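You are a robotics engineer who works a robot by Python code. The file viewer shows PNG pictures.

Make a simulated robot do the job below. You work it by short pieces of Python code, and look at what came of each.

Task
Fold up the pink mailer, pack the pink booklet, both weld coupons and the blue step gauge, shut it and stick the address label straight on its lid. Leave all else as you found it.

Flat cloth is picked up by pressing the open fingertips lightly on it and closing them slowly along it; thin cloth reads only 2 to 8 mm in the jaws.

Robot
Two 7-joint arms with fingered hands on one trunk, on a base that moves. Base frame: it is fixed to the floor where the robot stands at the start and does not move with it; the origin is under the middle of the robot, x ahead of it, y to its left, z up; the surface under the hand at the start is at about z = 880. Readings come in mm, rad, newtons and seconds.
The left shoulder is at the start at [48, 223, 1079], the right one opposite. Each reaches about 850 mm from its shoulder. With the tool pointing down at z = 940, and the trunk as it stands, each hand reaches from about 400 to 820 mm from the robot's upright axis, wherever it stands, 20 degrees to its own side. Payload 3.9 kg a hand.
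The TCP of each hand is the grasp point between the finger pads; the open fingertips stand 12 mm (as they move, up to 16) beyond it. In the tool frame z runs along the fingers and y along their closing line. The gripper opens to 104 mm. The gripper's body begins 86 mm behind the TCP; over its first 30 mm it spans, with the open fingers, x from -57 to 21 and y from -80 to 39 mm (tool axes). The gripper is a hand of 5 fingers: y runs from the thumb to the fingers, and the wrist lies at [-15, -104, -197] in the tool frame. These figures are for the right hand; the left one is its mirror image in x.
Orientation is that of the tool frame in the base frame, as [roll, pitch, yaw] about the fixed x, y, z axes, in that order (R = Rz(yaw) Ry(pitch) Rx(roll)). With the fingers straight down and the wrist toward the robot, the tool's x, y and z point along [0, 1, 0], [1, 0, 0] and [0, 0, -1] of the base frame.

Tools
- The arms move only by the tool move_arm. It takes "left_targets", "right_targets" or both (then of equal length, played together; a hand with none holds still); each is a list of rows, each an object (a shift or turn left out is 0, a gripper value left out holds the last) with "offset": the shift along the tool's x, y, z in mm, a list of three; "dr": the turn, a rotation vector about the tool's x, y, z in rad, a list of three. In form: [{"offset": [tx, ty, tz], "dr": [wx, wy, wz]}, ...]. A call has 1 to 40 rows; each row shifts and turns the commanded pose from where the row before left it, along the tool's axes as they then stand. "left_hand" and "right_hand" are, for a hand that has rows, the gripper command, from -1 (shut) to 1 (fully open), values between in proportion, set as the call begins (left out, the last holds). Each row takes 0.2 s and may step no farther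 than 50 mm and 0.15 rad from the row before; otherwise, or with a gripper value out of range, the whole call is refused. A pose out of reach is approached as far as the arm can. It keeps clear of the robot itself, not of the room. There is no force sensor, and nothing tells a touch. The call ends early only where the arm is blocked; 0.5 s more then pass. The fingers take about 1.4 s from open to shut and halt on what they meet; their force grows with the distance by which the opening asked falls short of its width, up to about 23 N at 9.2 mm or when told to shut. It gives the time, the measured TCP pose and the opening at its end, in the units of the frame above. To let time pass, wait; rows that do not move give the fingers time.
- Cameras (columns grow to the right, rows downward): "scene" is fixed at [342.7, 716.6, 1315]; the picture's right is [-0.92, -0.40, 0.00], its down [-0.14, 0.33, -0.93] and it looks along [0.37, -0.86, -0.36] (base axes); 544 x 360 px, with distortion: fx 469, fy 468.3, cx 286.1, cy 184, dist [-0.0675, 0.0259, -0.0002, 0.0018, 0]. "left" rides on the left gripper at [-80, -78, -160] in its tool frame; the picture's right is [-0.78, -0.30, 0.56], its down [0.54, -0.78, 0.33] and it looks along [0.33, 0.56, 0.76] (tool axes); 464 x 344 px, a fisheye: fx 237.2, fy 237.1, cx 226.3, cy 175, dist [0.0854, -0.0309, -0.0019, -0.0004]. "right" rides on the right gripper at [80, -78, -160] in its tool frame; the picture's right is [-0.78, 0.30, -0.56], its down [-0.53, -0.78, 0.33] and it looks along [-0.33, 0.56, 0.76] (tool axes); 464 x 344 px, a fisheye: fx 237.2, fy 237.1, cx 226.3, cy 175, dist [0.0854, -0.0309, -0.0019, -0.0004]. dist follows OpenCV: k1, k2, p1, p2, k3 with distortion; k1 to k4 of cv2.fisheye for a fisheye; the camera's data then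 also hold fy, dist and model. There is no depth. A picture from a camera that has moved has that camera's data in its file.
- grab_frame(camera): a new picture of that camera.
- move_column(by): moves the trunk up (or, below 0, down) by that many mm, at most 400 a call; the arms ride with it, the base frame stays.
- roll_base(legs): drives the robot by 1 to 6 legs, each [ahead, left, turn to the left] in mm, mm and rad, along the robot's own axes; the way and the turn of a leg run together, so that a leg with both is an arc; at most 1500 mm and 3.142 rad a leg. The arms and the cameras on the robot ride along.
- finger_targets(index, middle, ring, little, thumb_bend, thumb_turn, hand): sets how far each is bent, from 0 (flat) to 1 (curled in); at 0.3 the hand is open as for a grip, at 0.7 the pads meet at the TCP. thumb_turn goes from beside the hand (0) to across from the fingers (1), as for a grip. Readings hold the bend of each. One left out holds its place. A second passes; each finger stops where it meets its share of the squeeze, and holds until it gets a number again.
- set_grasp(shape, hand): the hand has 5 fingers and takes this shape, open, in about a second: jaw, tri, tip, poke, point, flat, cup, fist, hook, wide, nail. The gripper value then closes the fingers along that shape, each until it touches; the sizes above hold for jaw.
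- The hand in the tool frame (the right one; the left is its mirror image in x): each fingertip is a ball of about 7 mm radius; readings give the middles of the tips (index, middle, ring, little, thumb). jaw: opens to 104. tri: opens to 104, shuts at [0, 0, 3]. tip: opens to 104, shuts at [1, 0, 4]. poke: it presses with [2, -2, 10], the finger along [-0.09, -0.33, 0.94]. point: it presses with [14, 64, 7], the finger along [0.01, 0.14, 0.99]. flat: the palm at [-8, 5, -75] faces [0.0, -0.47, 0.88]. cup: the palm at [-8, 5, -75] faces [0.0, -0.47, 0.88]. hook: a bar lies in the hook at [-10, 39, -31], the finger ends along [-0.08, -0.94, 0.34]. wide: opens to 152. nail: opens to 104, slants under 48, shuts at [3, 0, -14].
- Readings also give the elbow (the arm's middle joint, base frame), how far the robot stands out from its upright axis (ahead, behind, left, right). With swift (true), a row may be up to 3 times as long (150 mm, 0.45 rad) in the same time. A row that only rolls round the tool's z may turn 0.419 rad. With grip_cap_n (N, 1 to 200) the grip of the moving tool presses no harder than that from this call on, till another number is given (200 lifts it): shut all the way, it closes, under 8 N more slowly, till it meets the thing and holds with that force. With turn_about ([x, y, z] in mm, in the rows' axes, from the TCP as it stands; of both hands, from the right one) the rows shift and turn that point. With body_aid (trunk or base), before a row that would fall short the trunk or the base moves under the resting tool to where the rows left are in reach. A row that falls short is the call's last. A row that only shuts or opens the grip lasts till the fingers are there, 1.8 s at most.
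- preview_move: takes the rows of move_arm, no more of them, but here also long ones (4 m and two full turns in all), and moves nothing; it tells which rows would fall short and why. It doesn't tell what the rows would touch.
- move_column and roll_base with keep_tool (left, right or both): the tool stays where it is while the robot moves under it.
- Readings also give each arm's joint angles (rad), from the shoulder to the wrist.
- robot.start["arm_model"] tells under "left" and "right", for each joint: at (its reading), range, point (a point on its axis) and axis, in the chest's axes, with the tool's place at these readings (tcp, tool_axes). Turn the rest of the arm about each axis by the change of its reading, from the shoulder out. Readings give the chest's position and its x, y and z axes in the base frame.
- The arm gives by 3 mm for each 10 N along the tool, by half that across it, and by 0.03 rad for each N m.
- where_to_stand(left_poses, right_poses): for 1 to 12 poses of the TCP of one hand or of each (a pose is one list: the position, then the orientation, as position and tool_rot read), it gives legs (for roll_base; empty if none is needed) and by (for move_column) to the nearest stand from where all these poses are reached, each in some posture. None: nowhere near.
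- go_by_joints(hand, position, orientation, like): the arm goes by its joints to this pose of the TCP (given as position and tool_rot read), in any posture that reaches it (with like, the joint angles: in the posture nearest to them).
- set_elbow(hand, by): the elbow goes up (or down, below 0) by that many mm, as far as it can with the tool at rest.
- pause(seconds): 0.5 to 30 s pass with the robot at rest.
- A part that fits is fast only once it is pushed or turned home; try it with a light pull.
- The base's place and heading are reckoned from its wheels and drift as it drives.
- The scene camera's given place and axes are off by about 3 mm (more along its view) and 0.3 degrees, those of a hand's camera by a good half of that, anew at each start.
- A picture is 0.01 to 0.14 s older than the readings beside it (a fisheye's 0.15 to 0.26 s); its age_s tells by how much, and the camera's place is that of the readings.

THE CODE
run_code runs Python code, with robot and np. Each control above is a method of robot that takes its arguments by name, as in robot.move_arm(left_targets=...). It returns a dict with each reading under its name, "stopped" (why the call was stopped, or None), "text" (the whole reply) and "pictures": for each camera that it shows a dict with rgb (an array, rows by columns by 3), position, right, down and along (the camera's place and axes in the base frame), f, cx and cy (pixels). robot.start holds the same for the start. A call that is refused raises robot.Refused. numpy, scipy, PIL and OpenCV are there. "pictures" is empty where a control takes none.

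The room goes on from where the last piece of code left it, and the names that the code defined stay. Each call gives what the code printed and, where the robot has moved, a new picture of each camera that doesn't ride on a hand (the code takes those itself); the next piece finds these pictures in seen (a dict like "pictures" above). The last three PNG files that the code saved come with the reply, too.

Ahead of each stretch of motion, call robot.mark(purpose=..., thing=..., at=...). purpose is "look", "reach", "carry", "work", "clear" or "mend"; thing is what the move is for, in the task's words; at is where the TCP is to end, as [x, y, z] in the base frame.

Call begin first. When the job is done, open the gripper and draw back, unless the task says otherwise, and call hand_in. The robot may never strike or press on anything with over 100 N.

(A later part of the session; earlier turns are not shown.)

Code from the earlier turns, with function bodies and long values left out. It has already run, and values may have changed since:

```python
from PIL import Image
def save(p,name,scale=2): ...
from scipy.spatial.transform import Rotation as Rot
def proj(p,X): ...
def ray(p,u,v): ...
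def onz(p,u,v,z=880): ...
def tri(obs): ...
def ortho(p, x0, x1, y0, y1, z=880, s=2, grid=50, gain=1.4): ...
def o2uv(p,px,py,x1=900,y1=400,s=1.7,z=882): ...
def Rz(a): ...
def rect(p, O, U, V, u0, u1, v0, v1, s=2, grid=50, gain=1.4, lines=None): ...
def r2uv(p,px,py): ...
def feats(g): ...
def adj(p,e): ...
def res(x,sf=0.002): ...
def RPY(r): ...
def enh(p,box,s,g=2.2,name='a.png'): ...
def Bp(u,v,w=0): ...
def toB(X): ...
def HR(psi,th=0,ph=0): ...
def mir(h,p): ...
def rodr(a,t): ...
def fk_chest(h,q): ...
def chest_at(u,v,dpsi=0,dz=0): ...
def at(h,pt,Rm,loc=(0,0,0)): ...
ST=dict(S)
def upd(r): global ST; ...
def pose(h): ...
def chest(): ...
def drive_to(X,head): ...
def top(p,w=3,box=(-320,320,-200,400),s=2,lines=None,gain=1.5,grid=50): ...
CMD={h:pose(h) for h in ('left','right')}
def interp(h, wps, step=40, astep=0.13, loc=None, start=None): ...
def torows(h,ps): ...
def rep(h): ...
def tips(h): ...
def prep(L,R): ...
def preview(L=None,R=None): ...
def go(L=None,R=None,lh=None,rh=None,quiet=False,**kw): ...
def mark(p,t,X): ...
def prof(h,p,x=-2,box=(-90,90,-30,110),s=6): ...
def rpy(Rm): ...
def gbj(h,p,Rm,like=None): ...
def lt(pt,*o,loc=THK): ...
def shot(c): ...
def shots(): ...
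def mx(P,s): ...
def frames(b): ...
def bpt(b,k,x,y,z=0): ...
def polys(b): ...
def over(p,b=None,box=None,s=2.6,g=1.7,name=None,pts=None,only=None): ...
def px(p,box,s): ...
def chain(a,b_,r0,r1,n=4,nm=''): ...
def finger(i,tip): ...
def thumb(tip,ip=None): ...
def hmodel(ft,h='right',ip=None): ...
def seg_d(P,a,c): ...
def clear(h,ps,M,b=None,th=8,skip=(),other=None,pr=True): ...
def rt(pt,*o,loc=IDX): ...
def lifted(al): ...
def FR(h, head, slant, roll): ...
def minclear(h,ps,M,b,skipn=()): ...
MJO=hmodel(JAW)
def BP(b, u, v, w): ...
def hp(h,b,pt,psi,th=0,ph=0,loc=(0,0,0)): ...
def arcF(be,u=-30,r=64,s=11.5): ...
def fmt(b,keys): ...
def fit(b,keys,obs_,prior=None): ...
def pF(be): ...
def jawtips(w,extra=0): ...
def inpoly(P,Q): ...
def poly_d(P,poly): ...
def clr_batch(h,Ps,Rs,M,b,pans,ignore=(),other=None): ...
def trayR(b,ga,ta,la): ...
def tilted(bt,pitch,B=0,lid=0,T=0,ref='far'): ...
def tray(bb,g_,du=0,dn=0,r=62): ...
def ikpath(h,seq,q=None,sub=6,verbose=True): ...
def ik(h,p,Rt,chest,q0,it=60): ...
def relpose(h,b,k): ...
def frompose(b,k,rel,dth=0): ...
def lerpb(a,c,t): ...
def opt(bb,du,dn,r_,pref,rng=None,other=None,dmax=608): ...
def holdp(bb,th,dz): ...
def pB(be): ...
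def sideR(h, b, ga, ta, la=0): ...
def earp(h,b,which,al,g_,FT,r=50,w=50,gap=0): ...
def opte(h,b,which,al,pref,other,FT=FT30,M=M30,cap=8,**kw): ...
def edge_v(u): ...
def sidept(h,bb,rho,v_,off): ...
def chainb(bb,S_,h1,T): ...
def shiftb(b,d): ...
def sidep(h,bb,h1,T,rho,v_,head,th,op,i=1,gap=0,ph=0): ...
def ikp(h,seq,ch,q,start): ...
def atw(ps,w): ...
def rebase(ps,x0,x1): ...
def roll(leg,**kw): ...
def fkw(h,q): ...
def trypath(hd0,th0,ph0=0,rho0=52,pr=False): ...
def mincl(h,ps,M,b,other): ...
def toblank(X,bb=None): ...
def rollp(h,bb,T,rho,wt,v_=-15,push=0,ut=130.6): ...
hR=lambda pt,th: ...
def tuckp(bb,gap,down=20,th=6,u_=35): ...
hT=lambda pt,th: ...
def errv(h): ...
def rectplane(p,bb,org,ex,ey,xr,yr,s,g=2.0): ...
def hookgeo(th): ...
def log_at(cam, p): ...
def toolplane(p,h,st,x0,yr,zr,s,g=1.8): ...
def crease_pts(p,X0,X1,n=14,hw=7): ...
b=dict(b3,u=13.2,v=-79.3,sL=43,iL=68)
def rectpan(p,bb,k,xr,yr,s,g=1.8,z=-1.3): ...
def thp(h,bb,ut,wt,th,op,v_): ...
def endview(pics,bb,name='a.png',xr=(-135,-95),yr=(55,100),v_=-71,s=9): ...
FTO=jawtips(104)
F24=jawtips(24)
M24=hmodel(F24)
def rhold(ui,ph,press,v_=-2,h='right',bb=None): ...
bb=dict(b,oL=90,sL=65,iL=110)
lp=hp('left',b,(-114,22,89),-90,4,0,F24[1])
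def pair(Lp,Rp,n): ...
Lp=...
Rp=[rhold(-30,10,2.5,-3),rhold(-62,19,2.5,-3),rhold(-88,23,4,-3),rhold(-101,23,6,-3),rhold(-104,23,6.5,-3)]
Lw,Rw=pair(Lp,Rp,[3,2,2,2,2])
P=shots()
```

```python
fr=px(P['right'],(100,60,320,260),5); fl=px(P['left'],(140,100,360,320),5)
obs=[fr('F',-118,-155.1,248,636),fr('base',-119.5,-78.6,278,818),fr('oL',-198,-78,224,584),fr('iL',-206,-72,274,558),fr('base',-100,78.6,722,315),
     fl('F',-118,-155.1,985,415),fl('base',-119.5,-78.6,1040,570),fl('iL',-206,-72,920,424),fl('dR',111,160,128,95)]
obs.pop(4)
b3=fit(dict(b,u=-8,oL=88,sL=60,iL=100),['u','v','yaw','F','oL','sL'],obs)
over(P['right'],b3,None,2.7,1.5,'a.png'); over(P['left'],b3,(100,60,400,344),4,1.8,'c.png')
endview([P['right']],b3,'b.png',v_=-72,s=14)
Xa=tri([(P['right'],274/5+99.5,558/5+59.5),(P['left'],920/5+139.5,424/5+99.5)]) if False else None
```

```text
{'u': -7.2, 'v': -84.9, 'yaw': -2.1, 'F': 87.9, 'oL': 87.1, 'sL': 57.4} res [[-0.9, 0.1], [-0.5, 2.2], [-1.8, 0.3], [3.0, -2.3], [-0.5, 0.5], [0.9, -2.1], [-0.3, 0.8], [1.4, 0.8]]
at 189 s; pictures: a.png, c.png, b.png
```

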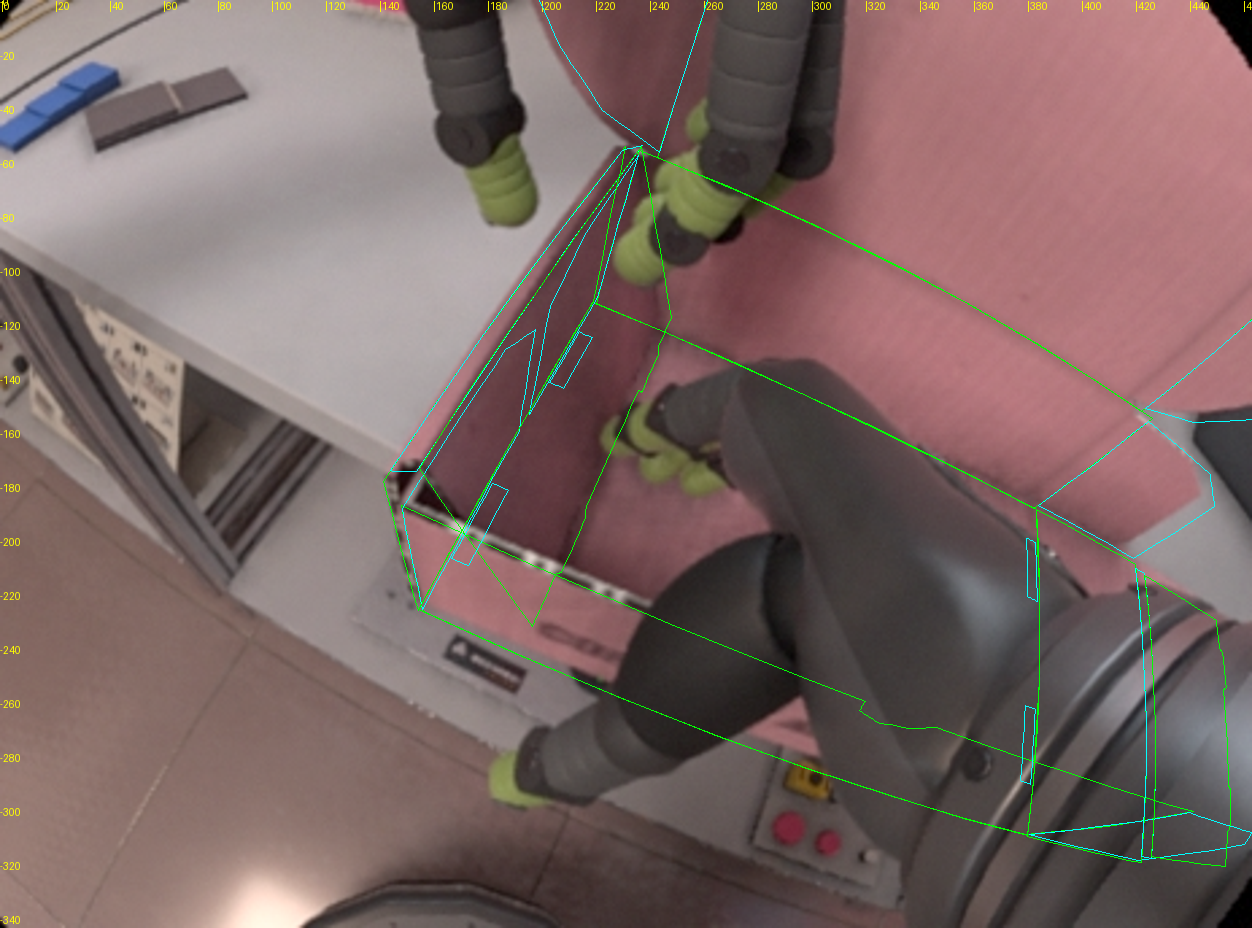

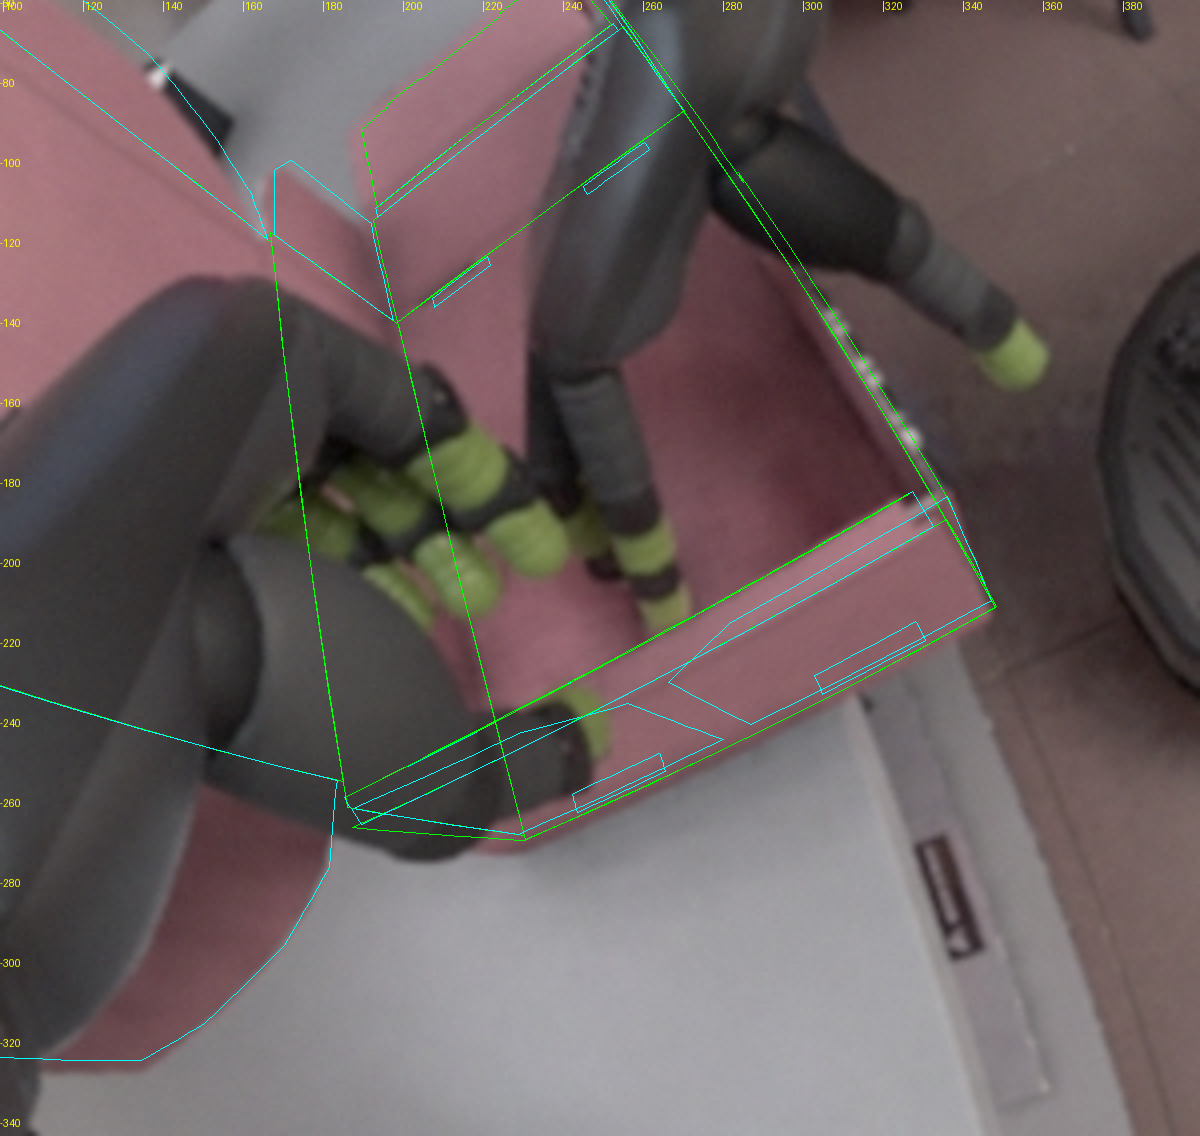

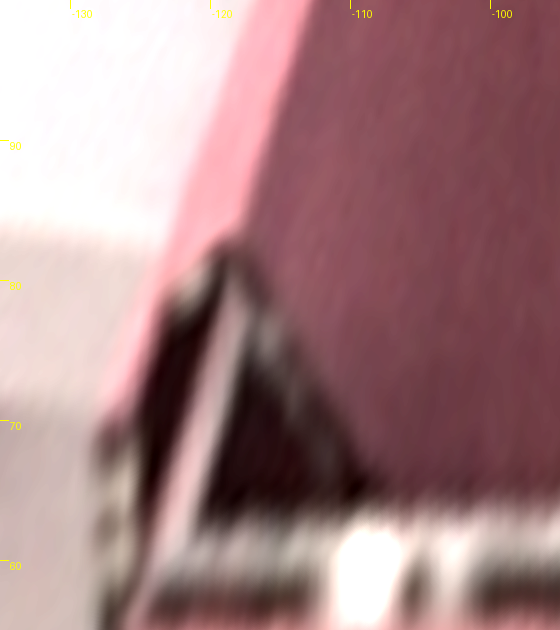

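```python
b=dict(b3,u=-7.5)
for x,y in ((920,424),(760,518),(600,610)):
    print([toblank(toB(onz(P['left'],x/5+139.5,y/5+99.5,880+w_)))[0].round(1).tolist() for w_ in (83,86)])
print('outer top',toblank(toB(onz(P['left'],968/5+139.5,450/5+99.5,880+81.5))).round(1))
print(toblank(tips('right')).round(1).tolist())
F22=np.array([mir('left',t) for t in ST['left_fingertips']]); print(F22)
```

```text
[[-115.0, -72.4, 83.0], [-116.4, -72.5, 86.0]]
[[-115.3, -42.5, 83.0], [-116.7, -43.1, 86.0]]
[[-115.9, -10.7, 83.0], [-117.3, -11.9, 86.0]]
outer top [[-122.3  -76.8   81.5]]
[[-82.3, 1.3, 20.5], [-65.2, 3.1, 13.5], [-49.8, 6.0, 10.9], [-27.4, 2.5, 21.9], [-70.6, -114.8, 21.8]]
[[  5.4  19.6   3.8]
 [-11.7  19.1   5.2]
 [-26.7  19.3  -0.5]
 [-42.4  22.3 -11.6]
 [ -0.2 -19.9   3.5]]
at 189 s; pictures: none, as the robot has not moved
```

```python
lp=lambda u_,w_: hp('left',b,(u_,12,w_),-90,3,0,(-11.7,19.3,4.6))
mark('work','left side wall of the pink mailer (press it home)',lp(-114.5,84)[0])
go(interp('left',[lp(-117,96)+(12,),lp(-116.5,85.5)+(4,)])); print(toblank(tips('left')).round(1).tolist())
p1=shot('right')
vR=1.3
Lw,Rw=pair([lp(-115.5,83.5),lp(-114.5,81)],[rhold(-83,23,-1.5,vR),rhold(-97,23,-2,vR)],[2,4])
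go(Lw,Rw); print(toblank(tips('left')).round(1).tolist(),toblank(tips('right')).round(1).tolist())
P=shots(); endview([p1,P['right']],b,v_=-72,s=14); enh(P['right'],(100,60,320,260),5,2,'b.png'); enh(P['left'],(140,100,360,320),5,2.2,'c.png')
```

```text
left tcp [-142.   -78.7   92.5] err [1.4 1.  3.4] rot err 0.007 w 23.4 q [ 1.28  0.67 -0.68  1.7   1.76 -1.67 -0.64] elb [-415. -249.  110.]
[[-114.9, -4.1, 89.9], [-116.0, 12.0, 90.3], [-115.3, 28.0, 94.0], [-112.9, 43.7, 105.2], [-154.3, 1.6, 87.9]]
left tcp [-141.3  -78.5   90.6] err [0.1 1.3 6. ] rot err 0.009 w 23.3 q [ 1.28  0.67 -0.67  1.71  1.76 -1.67 -0.64] elb [-416. -249.  108.]
right tcp [ -98.1 -138.2   26.1] err [0.9 1.  1.1] rot err 0.003 w 94.4 q [ 1.86  0.25 -1.7   2.11  0.93 -1.32  2.17] elb [ 284. -179.  254.]
[[-114.7, -4.9, 87.2], [-114.3, 12.6, 88.5], [-114.7, 28.3, 92.3], [-112.4, 43.9, 103.6], [-153.6, 1.8, 85.9]] [[-95.9, 0.9, 24.7], [-79.9, 2.1, 16.4], [-63.0, 2.8, 13.9], [-42.1, 0.7, 24.6], [-88.6, -115.3, 27.5]]
at 193 s; pictures: scene, a.png, b.png, c.png
```

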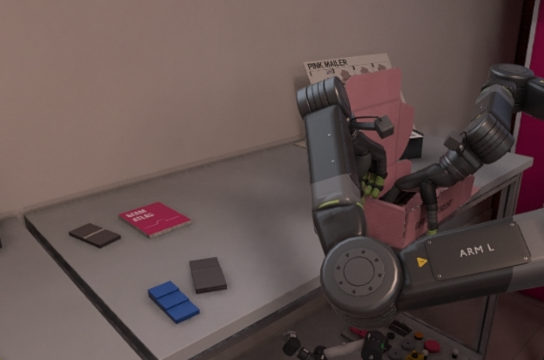

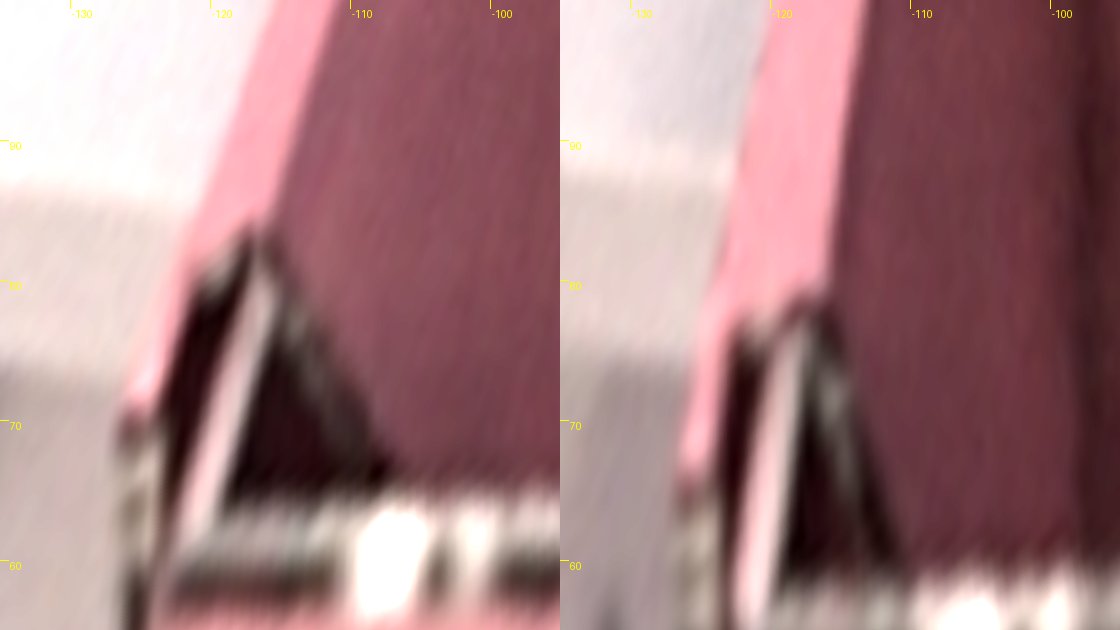

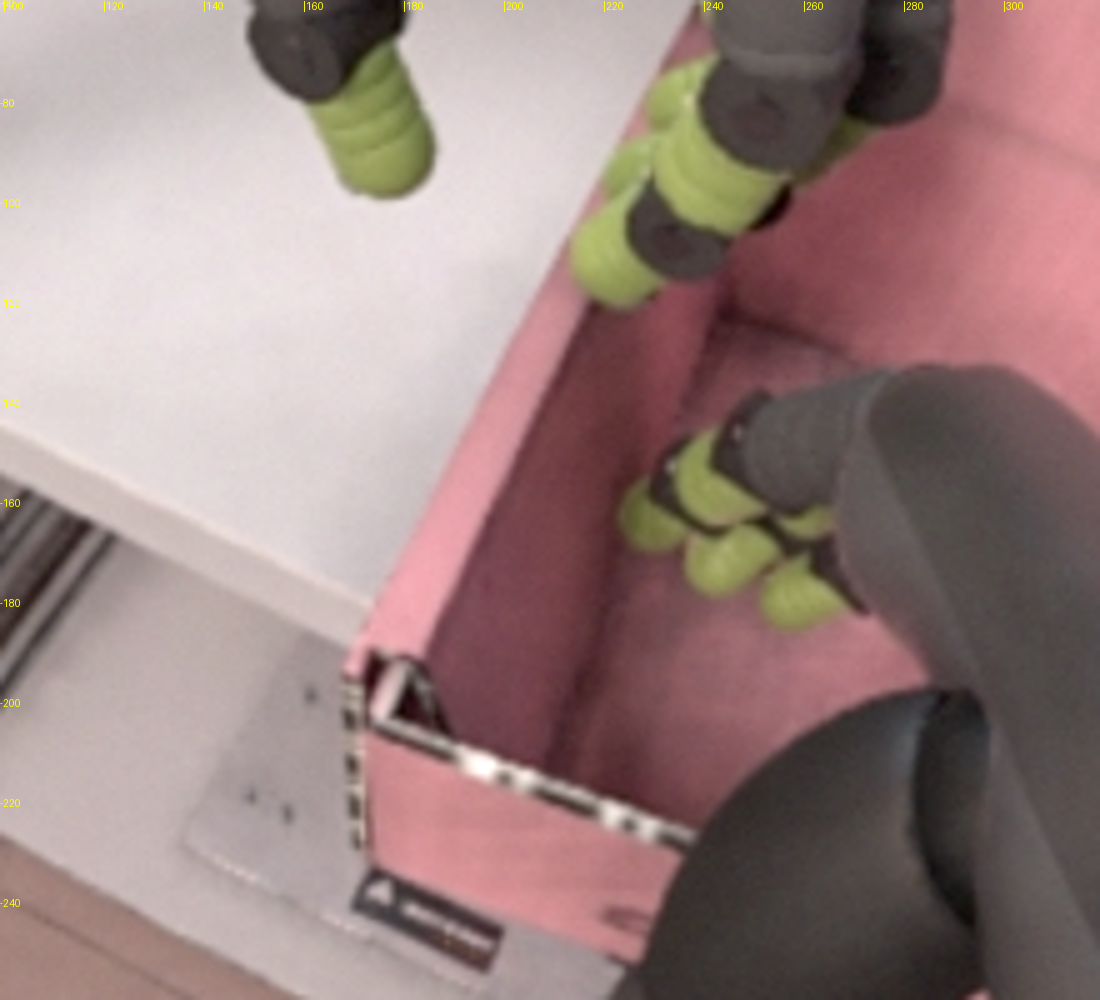

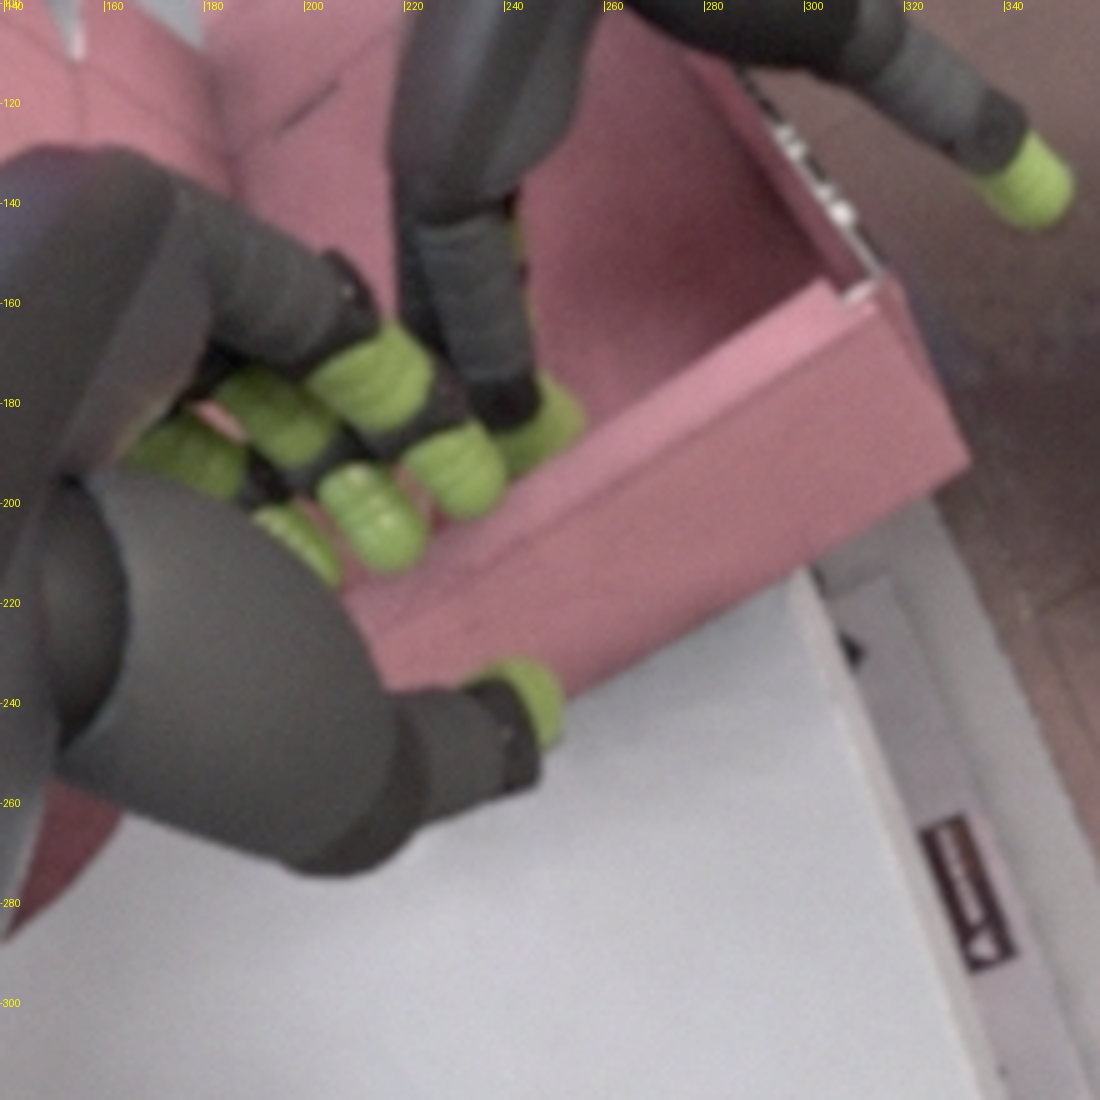

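```python
Lw,Rw=pair([lp(-114,80.5)],[rhold(-107,23,-1.5,vR)],[3])
go(Lw,Rw); print(toblank(tips('left')).round(1).tolist(),toblank(tips('right')).round(1).tolist())
p1=shot('right')
go(interp('left',[lp(-114,75.5)],step=2.6)); print(toblank(tips('left')).round(1).tolist())
P=shots(); endview([p1,P['right']],b,v_=-72,s=14); 
a=enh(p1,(160,110,260,230),7,2.3,None); c=enh(P['right'],(160,110,260,230),7,2.3,None)
im=Image.new('RGB',(a.width*2,a.height)); im.paste(a,(0,0)); im.paste(c,(a.width,0)); im.save('b.png')
```

```text
left tcp [-140.4  -79.5   90.7] err [0.6 0.2 6.6] rot err 0.01 w 22.3 q [ 1.28  0.67 -0.67  1.71  1.76 -1.67 -0.64] elb [-416. -247.  109.]
right tcp [-106.2 -139.    24.6] err [ 2.8 -0.2  0.1] rot err 0.012 w 94.7 q [ 1.86  0.22 -1.7   2.09  0.93 -1.33  2.18] elb [ 274. -180.  250.]
[[-113.7, -5.9, 88.3], [-114.8, 11.6, 87.6], [-113.7, 27.3, 92.5], [-111.4, 42.9, 103.8], [-152.6, 0.8, 86.0]] [[-101.8, 0.6, 22.1], [-87.4, 0.9, 15.0], [-70.5, 1.4, 12.5], [-49.6, -0.9, 23.2], [-97.3, -116.4, 25.9]]
left tcp [-140.7  -79.9   88.3] err [ 0.3 -0.2  9.2] rot err 0.015 w 24.2 q [ 1.27  0.68 -0.67  1.71  1.76 -1.66 -0.64] elb [-418. -250.  104.]
[[-114.0, -6.4, 85.9], [-115.6, 10.6, 87.3], [-113.9, 26.8, 90.2], [-111.6, 42.4, 101.5], [-152.9, 0.5, 83.5]]
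at 198 s; pictures: scene, a.png, b.png
```

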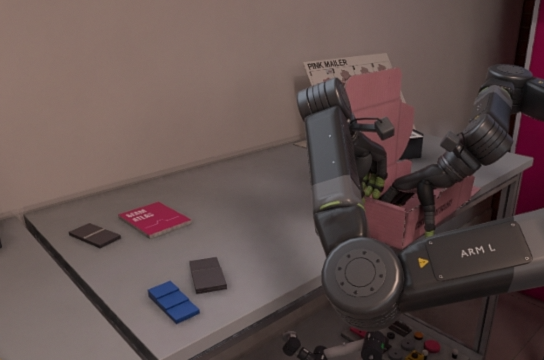

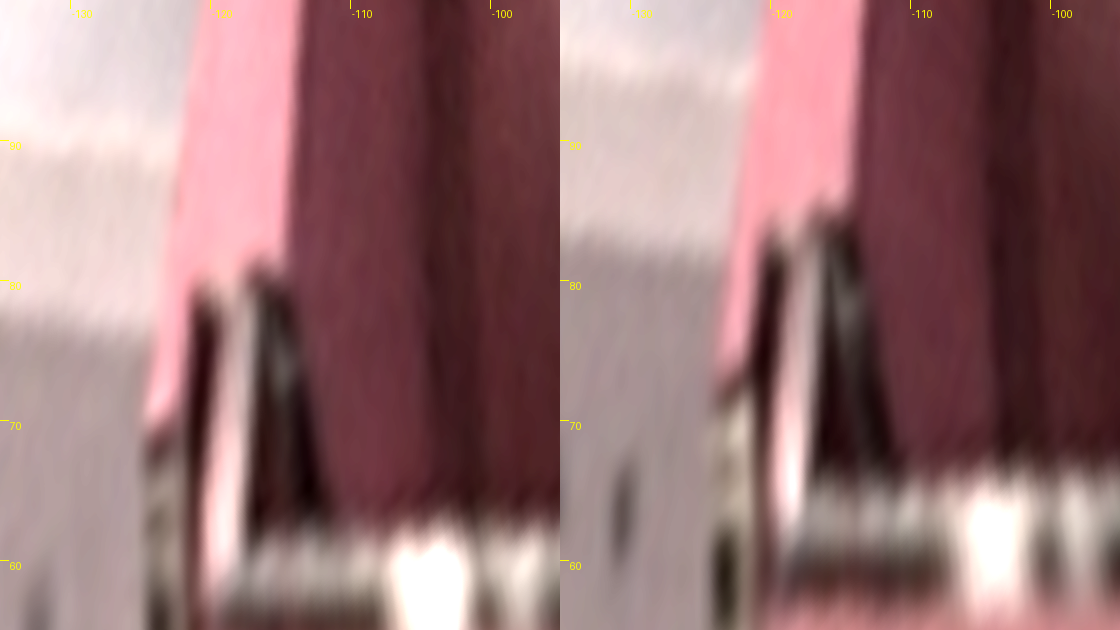

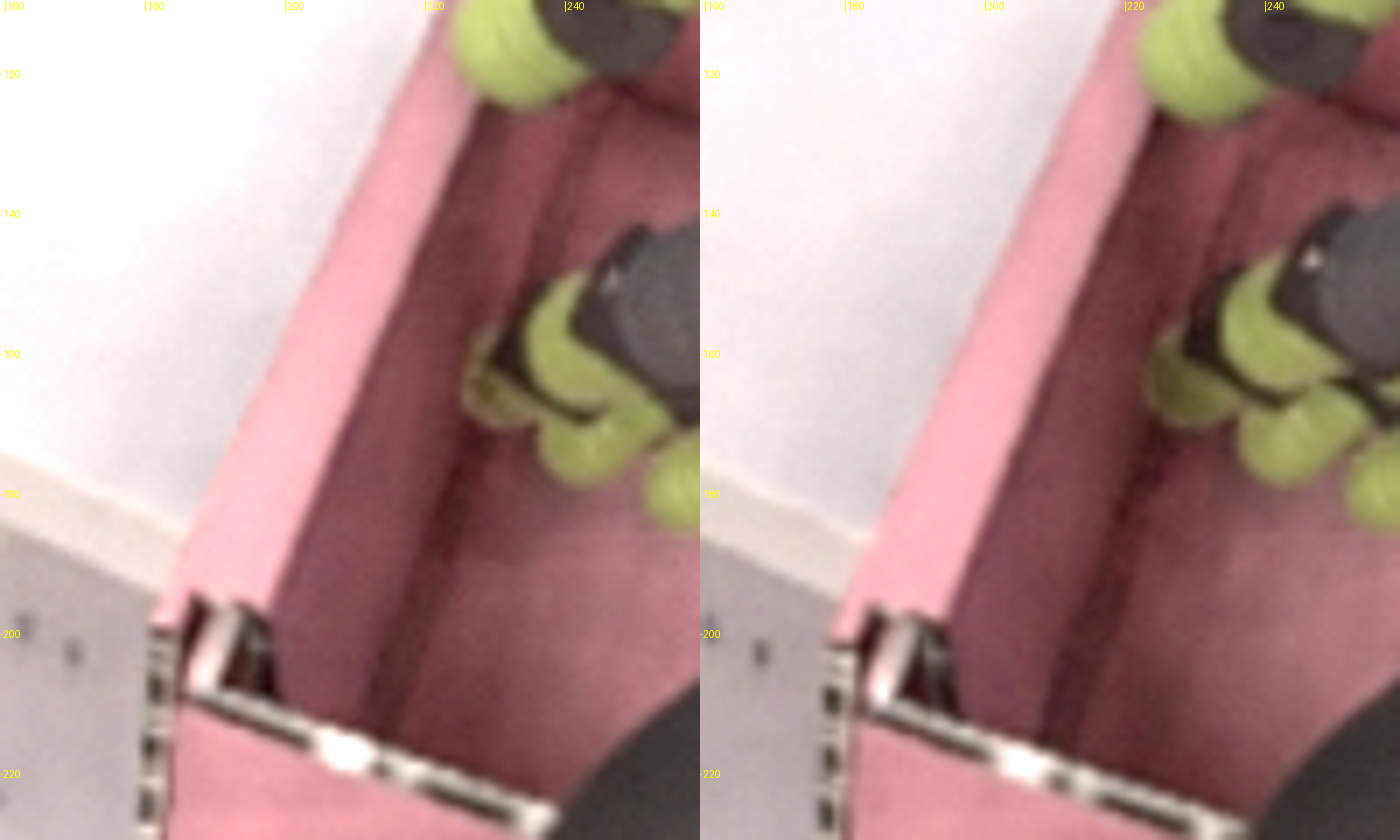

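```python
Lw,Rw=pair([lp(-114,83.5),lp(-113.5,83.5)],[rhold(-107,23,-1.5,vR),rhold(-113,23,-1.5,vR)],[2,3])
go(Lw,Rw); print(toblank(tips('left')).round(1).tolist(),toblank(tips('right')).round(1).tolist())
p1=shot('right')
go(interp('left',[lp(-113.5,75)],step=3)); print(toblank(tips('left')).round(1).tolist(),toblank(tips('right')).round(1).tolist()); rep('right')
P=shots(); endview([p1,P['right']],b,v_=-72,s=14); 
a=enh(p1,(160,110,260,230),7,2.3,None); c=enh(P['right'],(160,110,260,230),7,2.3,None)
im=Image.new('RGB',(a.width*2,a.height)); im.paste(a,(0,0)); im.paste(c,(a.width,0)); im.save('b.png')
```

```text
left tcp [-141.4  -79.4   86.9] err [-1.   0.3 -0.2] rot err 0.007 w 23.5 q [ 1.28  0.67 -0.68  1.71  1.76 -1.67 -0.63] elb [-415. -250.  106.]
right tcp [-114.4 -138.2   24.9] err [0.6 0.5 0.4] rot err 0.005 w 93.9 q [ 1.86  0.2  -1.7   2.07  0.93 -1.33  2.18] elb [ 269. -176.  247.]
[[-114.8, -5.9, 84.3], [-114.6, 11.6, 83.4], [-114.8, 27.3, 88.2], [-112.3, 43.1, 99.3], [-153.7, 0.8, 82.4]] [[-111.9, -1.3, 22.8], [-96.1, 1.5, 15.1], [-79.2, 2.1, 12.6], [-58.3, 0.0, 23.3], [-105.6, -116.2, 25.8]]
left tcp [-141.7  -79.9   78.3] err [-1.3 -0.1 -0.3] rot err 0.007 w 22.5 q [ 1.25  0.68 -0.68  1.72  1.75 -1.66 -0.64] elb [-415. -252.  105.]
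[[-115.1, -6.3, 75.7], [-114.9, 11.2, 74.8], [-115.0, 26.9, 79.6], [-112.6, 42.7, 90.7], [-155.3, 1.0, 74.2]] [[-112.0, 0.6, 22.4], [-96.1, 1.6, 14.8], [-79.3, 2.2, 12.3], [-58.3, 0.1, 23.0], [-104.7, -116.5, 25.3]]
right tcp [-114.5 -138.1   24.6] err [0.6 0.6 0.1] rot err 0.005 w 94.4 q [ 1.86  0.2  -1.7   2.07  0.93 -1.33  2.18] elb [ 267. -174.  253.]
at 204 s; pictures: scene, a.png, b.png
```

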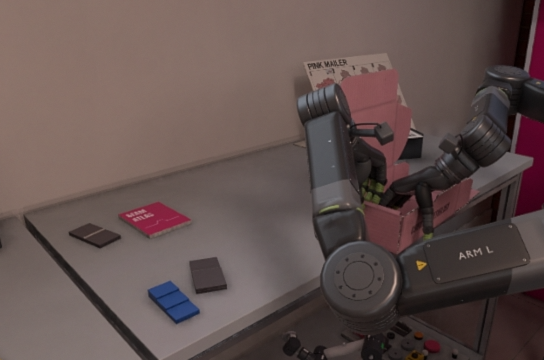

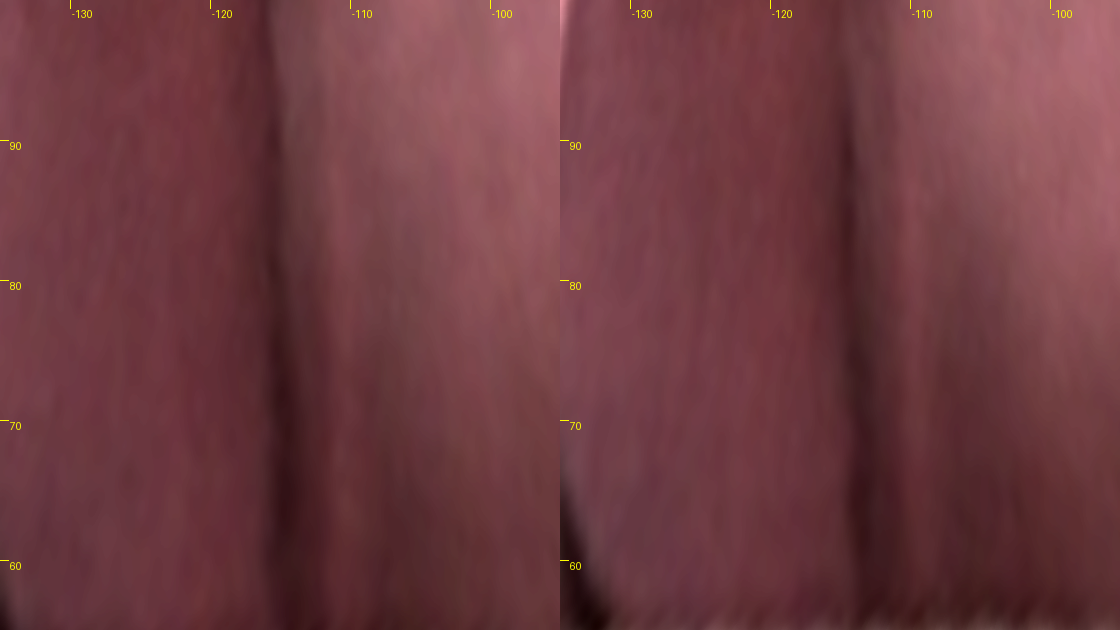

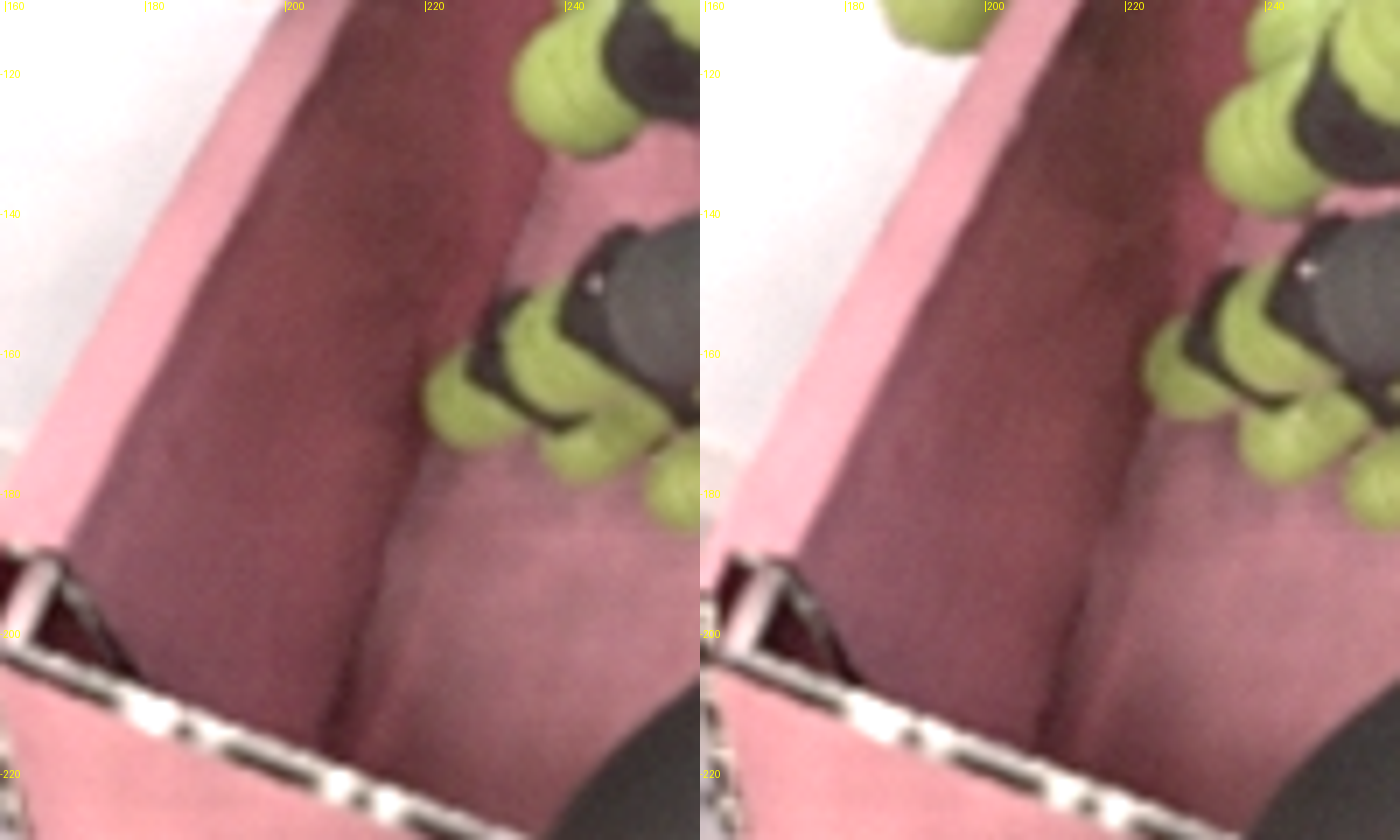

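```python
enh(P['right'],(120,60,340,260),5,2,'b.png'); enh(P['left'],(140,100,380,340),4.6,2.2,'c.png')
```

```text
at 204 s; pictures: b.png, c.png
```

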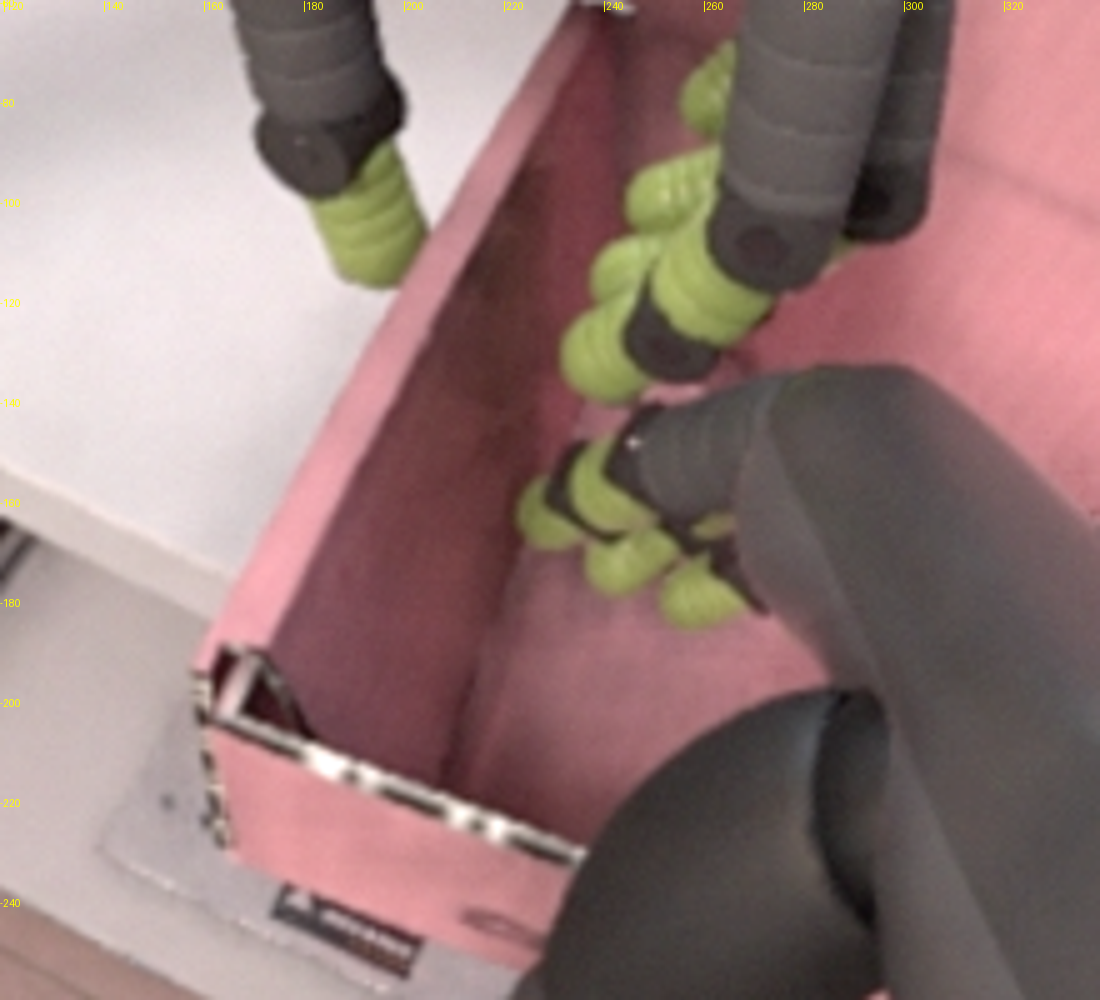

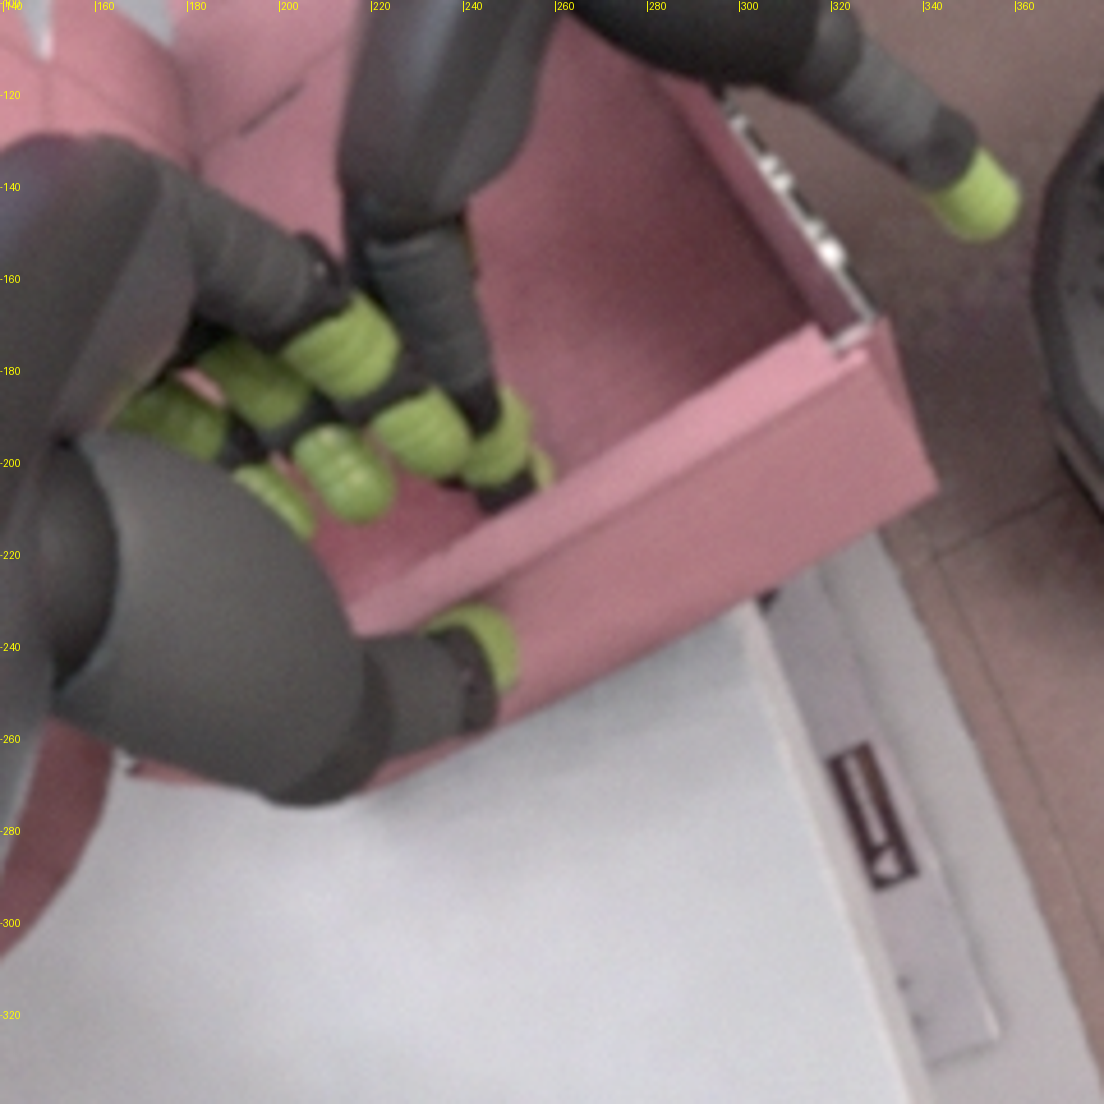

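```python
fr=px(P['right'],(120,60,340,260),5); fl=px(P['left'],(140,100,380,340),4.6)
obs=[fr('F',-118,-155.1,222,718),fr('base',-119.5,-78.6,232,852),fr('oL',-198,-78,200,672),fl('F',-118,-155.1,882,320),fl('base',-119.5,-78.6,938,490),fl('oL',-198,78,130,770),fl('dR',111,160,46,55)]
b=fit(dict(b,u=-35,oL=90),['u','v','yaw','F'],obs); b.update(oL=90,sL=65,iL=110)
print(toblank(tips('left')).round(1).tolist(),toblank(tips('right')).round(1).tolist())
vR=toblank(toB(CMD['right'][0]+CMD['right'][1]@FTO[0]))[0][1]
Vb=frames(b)['base'][0][:,1]; Ub=frames(b)['base'][0][:,0]
pL=(CMD['left'][0]+6*Vb,CMD['left'][1]); tR=rhold(-108,23,-1.5,vR)
print(vR,clear('left',pL,M24,b,10,other=(tR,MJO)))
Lw,Rw=pair([pL],[tR],[5])
go(Lw,Rw); print(toblank(tips('left')).round(1).tolist(),toblank(tips('right')).round(1).tolist())
P=shots(); endview([P['right']],b,v_=-72,s=14); enh(P['right'],(160,90,290,240),7,2.3,'b.png')
```

```text
{'u': -31.3, 'v': -84.4, 'yaw': -2.0, 'F': 86.6} res [[-3.6, -0.7], [-0.9, 1.4], [2.1, -1.4], [-1.1, 0.4], [-0.5, -2.0], [1.7, -3.1], [-0.2, 2.9]]
[[-91.3, -5.9, 75.7], [-91.1, 11.6, 74.8], [-91.2, 27.3, 79.6], [-88.7, 43.1, 90.7], [-131.5, 1.5, 74.2]] [[-88.2, 1.1, 22.4], [-72.3, 2.0, 14.8], [-55.5, 2.6, 12.3], [-34.5, 0.5, 23.0], [-81.1, -116.1, 25.3]]
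1.7461557377292791 ['eFL/tt 10', 'eBL/tt 2', 'eBL/th 10', 'oL/tt -2', 'oL/th -0', 'sL/th 0', 'sL/tt 3', 'iL/tt 9', 'iL/th 9', 'hand/t0 -14', 'hand/f0 -10']
left tcp [-143.6  -74.2   78.7] err [-3.4 -0.4  0.1] rot err 0.007 w 23.3 q [ 1.26  0.66 -0.68  1.69  1.74 -1.66 -0.65] elb [-417. -248.  103.]
right tcp [-132.5 -137.5   24.8] err [1.3 0.4 0.3] rot err 0.005 w 94.1 q [ 1.85  0.14 -1.69  2.02  0.93 -1.34  2.17] elb [ 253. -177.  248.]
[[-94.6, 1.2, 74.6], [-93.2, 17.2, 75.2], [-93.3, 33.0, 80.0], [-90.8, 48.7, 91.1], [-132.6, 5.8, 74.0]] [[-106.3, 1.0, 22.6], [-90.4, 2.0, 15.0], [-74.9, 2.8, 12.2], [-52.6, 0.4, 23.2], [-99.0, -116.1, 25.5]]
at 208 s; pictures: scene, a.png, b.png
```

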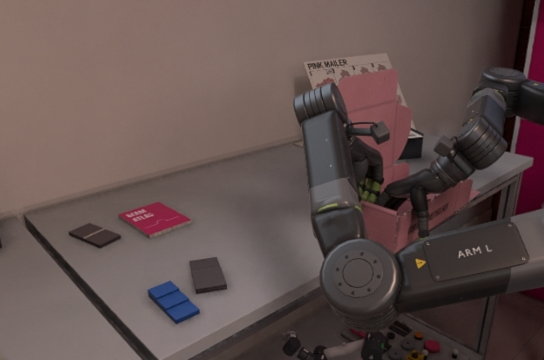

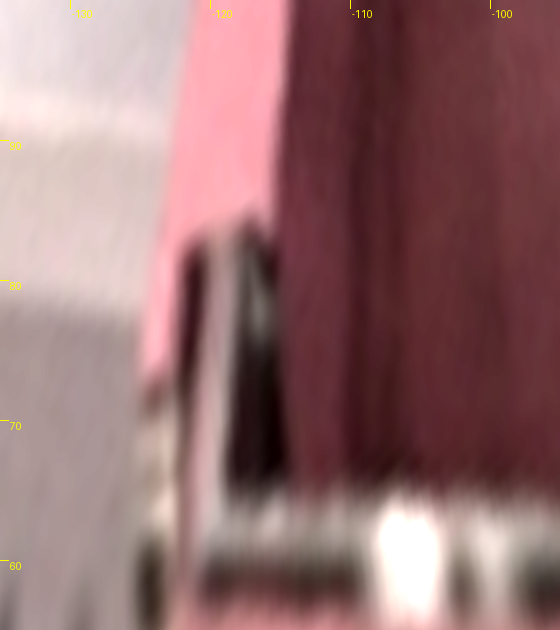

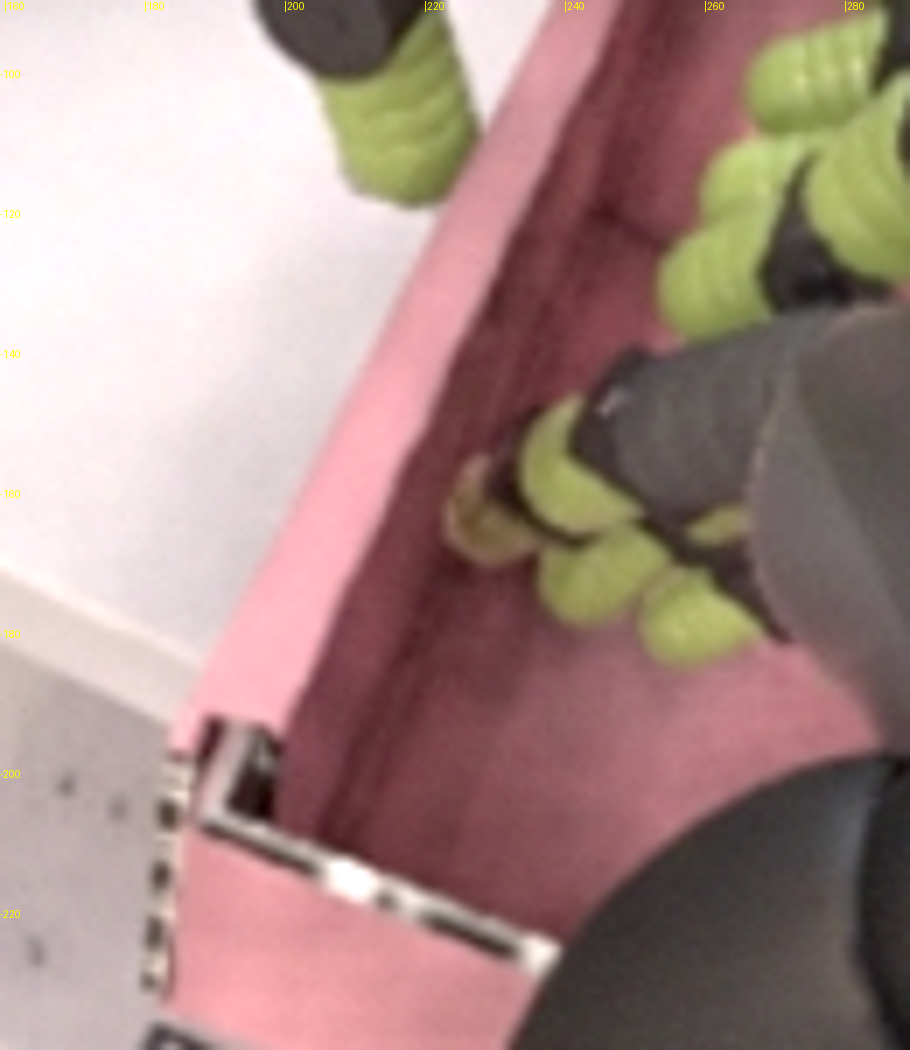

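```python
pL=(CMD['left'][0]+3*Vb,CMD['left'][1])
Lw,Rw=pair([pL,pL],[rhold(-111,23,-1.5,vR),rhold(-111,23,7,vR)],[2,3])
go(Lw,Rw); print(toblank(tips('left')).round(1).tolist(),toblank(tips('right')).round(1).tolist())
p1=shot('right')
lp=lambda u_,w_,v_=19: hp('left',b,(u_,v_,w_),-90,3,0,(-11.7,19.3,4.6))
go(interp('left',[lp(-97,90)+(10,),lp(-106,99)+(12,),lp(-118,98)+(12,)])); print(toblank(tips('left')).round(1).tolist(),toblank(tips('right')).round(1).tolist())
P=shots(); endview([p1,P['right']],b,v_=-72,s=14); enh(P['right'],(160,90,290,240),7,2.3,'b.png'); enh(P['left'],(140,100,380,340),4.6,2.2,'c.png')
```

```text
left tcp [-140.8  -70.2   76.3] err [-0.7  0.6 -2.3] rot err 0.007 w 23.2 q [ 1.26  0.66 -0.69  1.67  1.74 -1.66 -0.67] elb [-414. -247.  105.]
right tcp [-133.5 -138.1   20.9] err [ 3.2 -0.2  4.9] rot err 0.021 w 97.2 q [ 1.84  0.13 -1.71  2.01  0.9  -1.34  2.19] elb [ 247. -175.  250.]
[[-90.6, 4.0, 73.7], [-90.5, 21.3, 72.8], [-90.6, 37.0, 77.6], [-88.1, 52.8, 88.7], [-129.9, 9.8, 71.6]] [[-106.9, 2.1, 20.4], [-91.4, 1.6, 12.4], [-77.2, 3.1, 9.5], [-53.6, -0.1, 20.7], [-100.1, -116.7, 20.4]]
left tcp [-167.6  -72.6  102. ] err [ 0.9 -0.3  0.4] rot err 0.007 w 22.9 q [ 1.3   0.7  -0.65  1.65  1.79 -1.72 -0.69] elb [-422. -251.  118.]
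[[-117.4, 0.7, 99.4], [-117.2, 18.0, 98.5], [-117.3, 33.7, 103.3], [-114.9, 49.5, 114.4], [-156.6, 6.6, 97.3]] [[-107.7, -5.5, 18.2], [-92.5, 3.0, 13.2], [-77.3, 4.2, 10.0], [-54.7, 1.4, 21.5], [-101.8, -114.4, 21.3]]
at 215 s; pictures: scene, a.png, b.png, c.png
```

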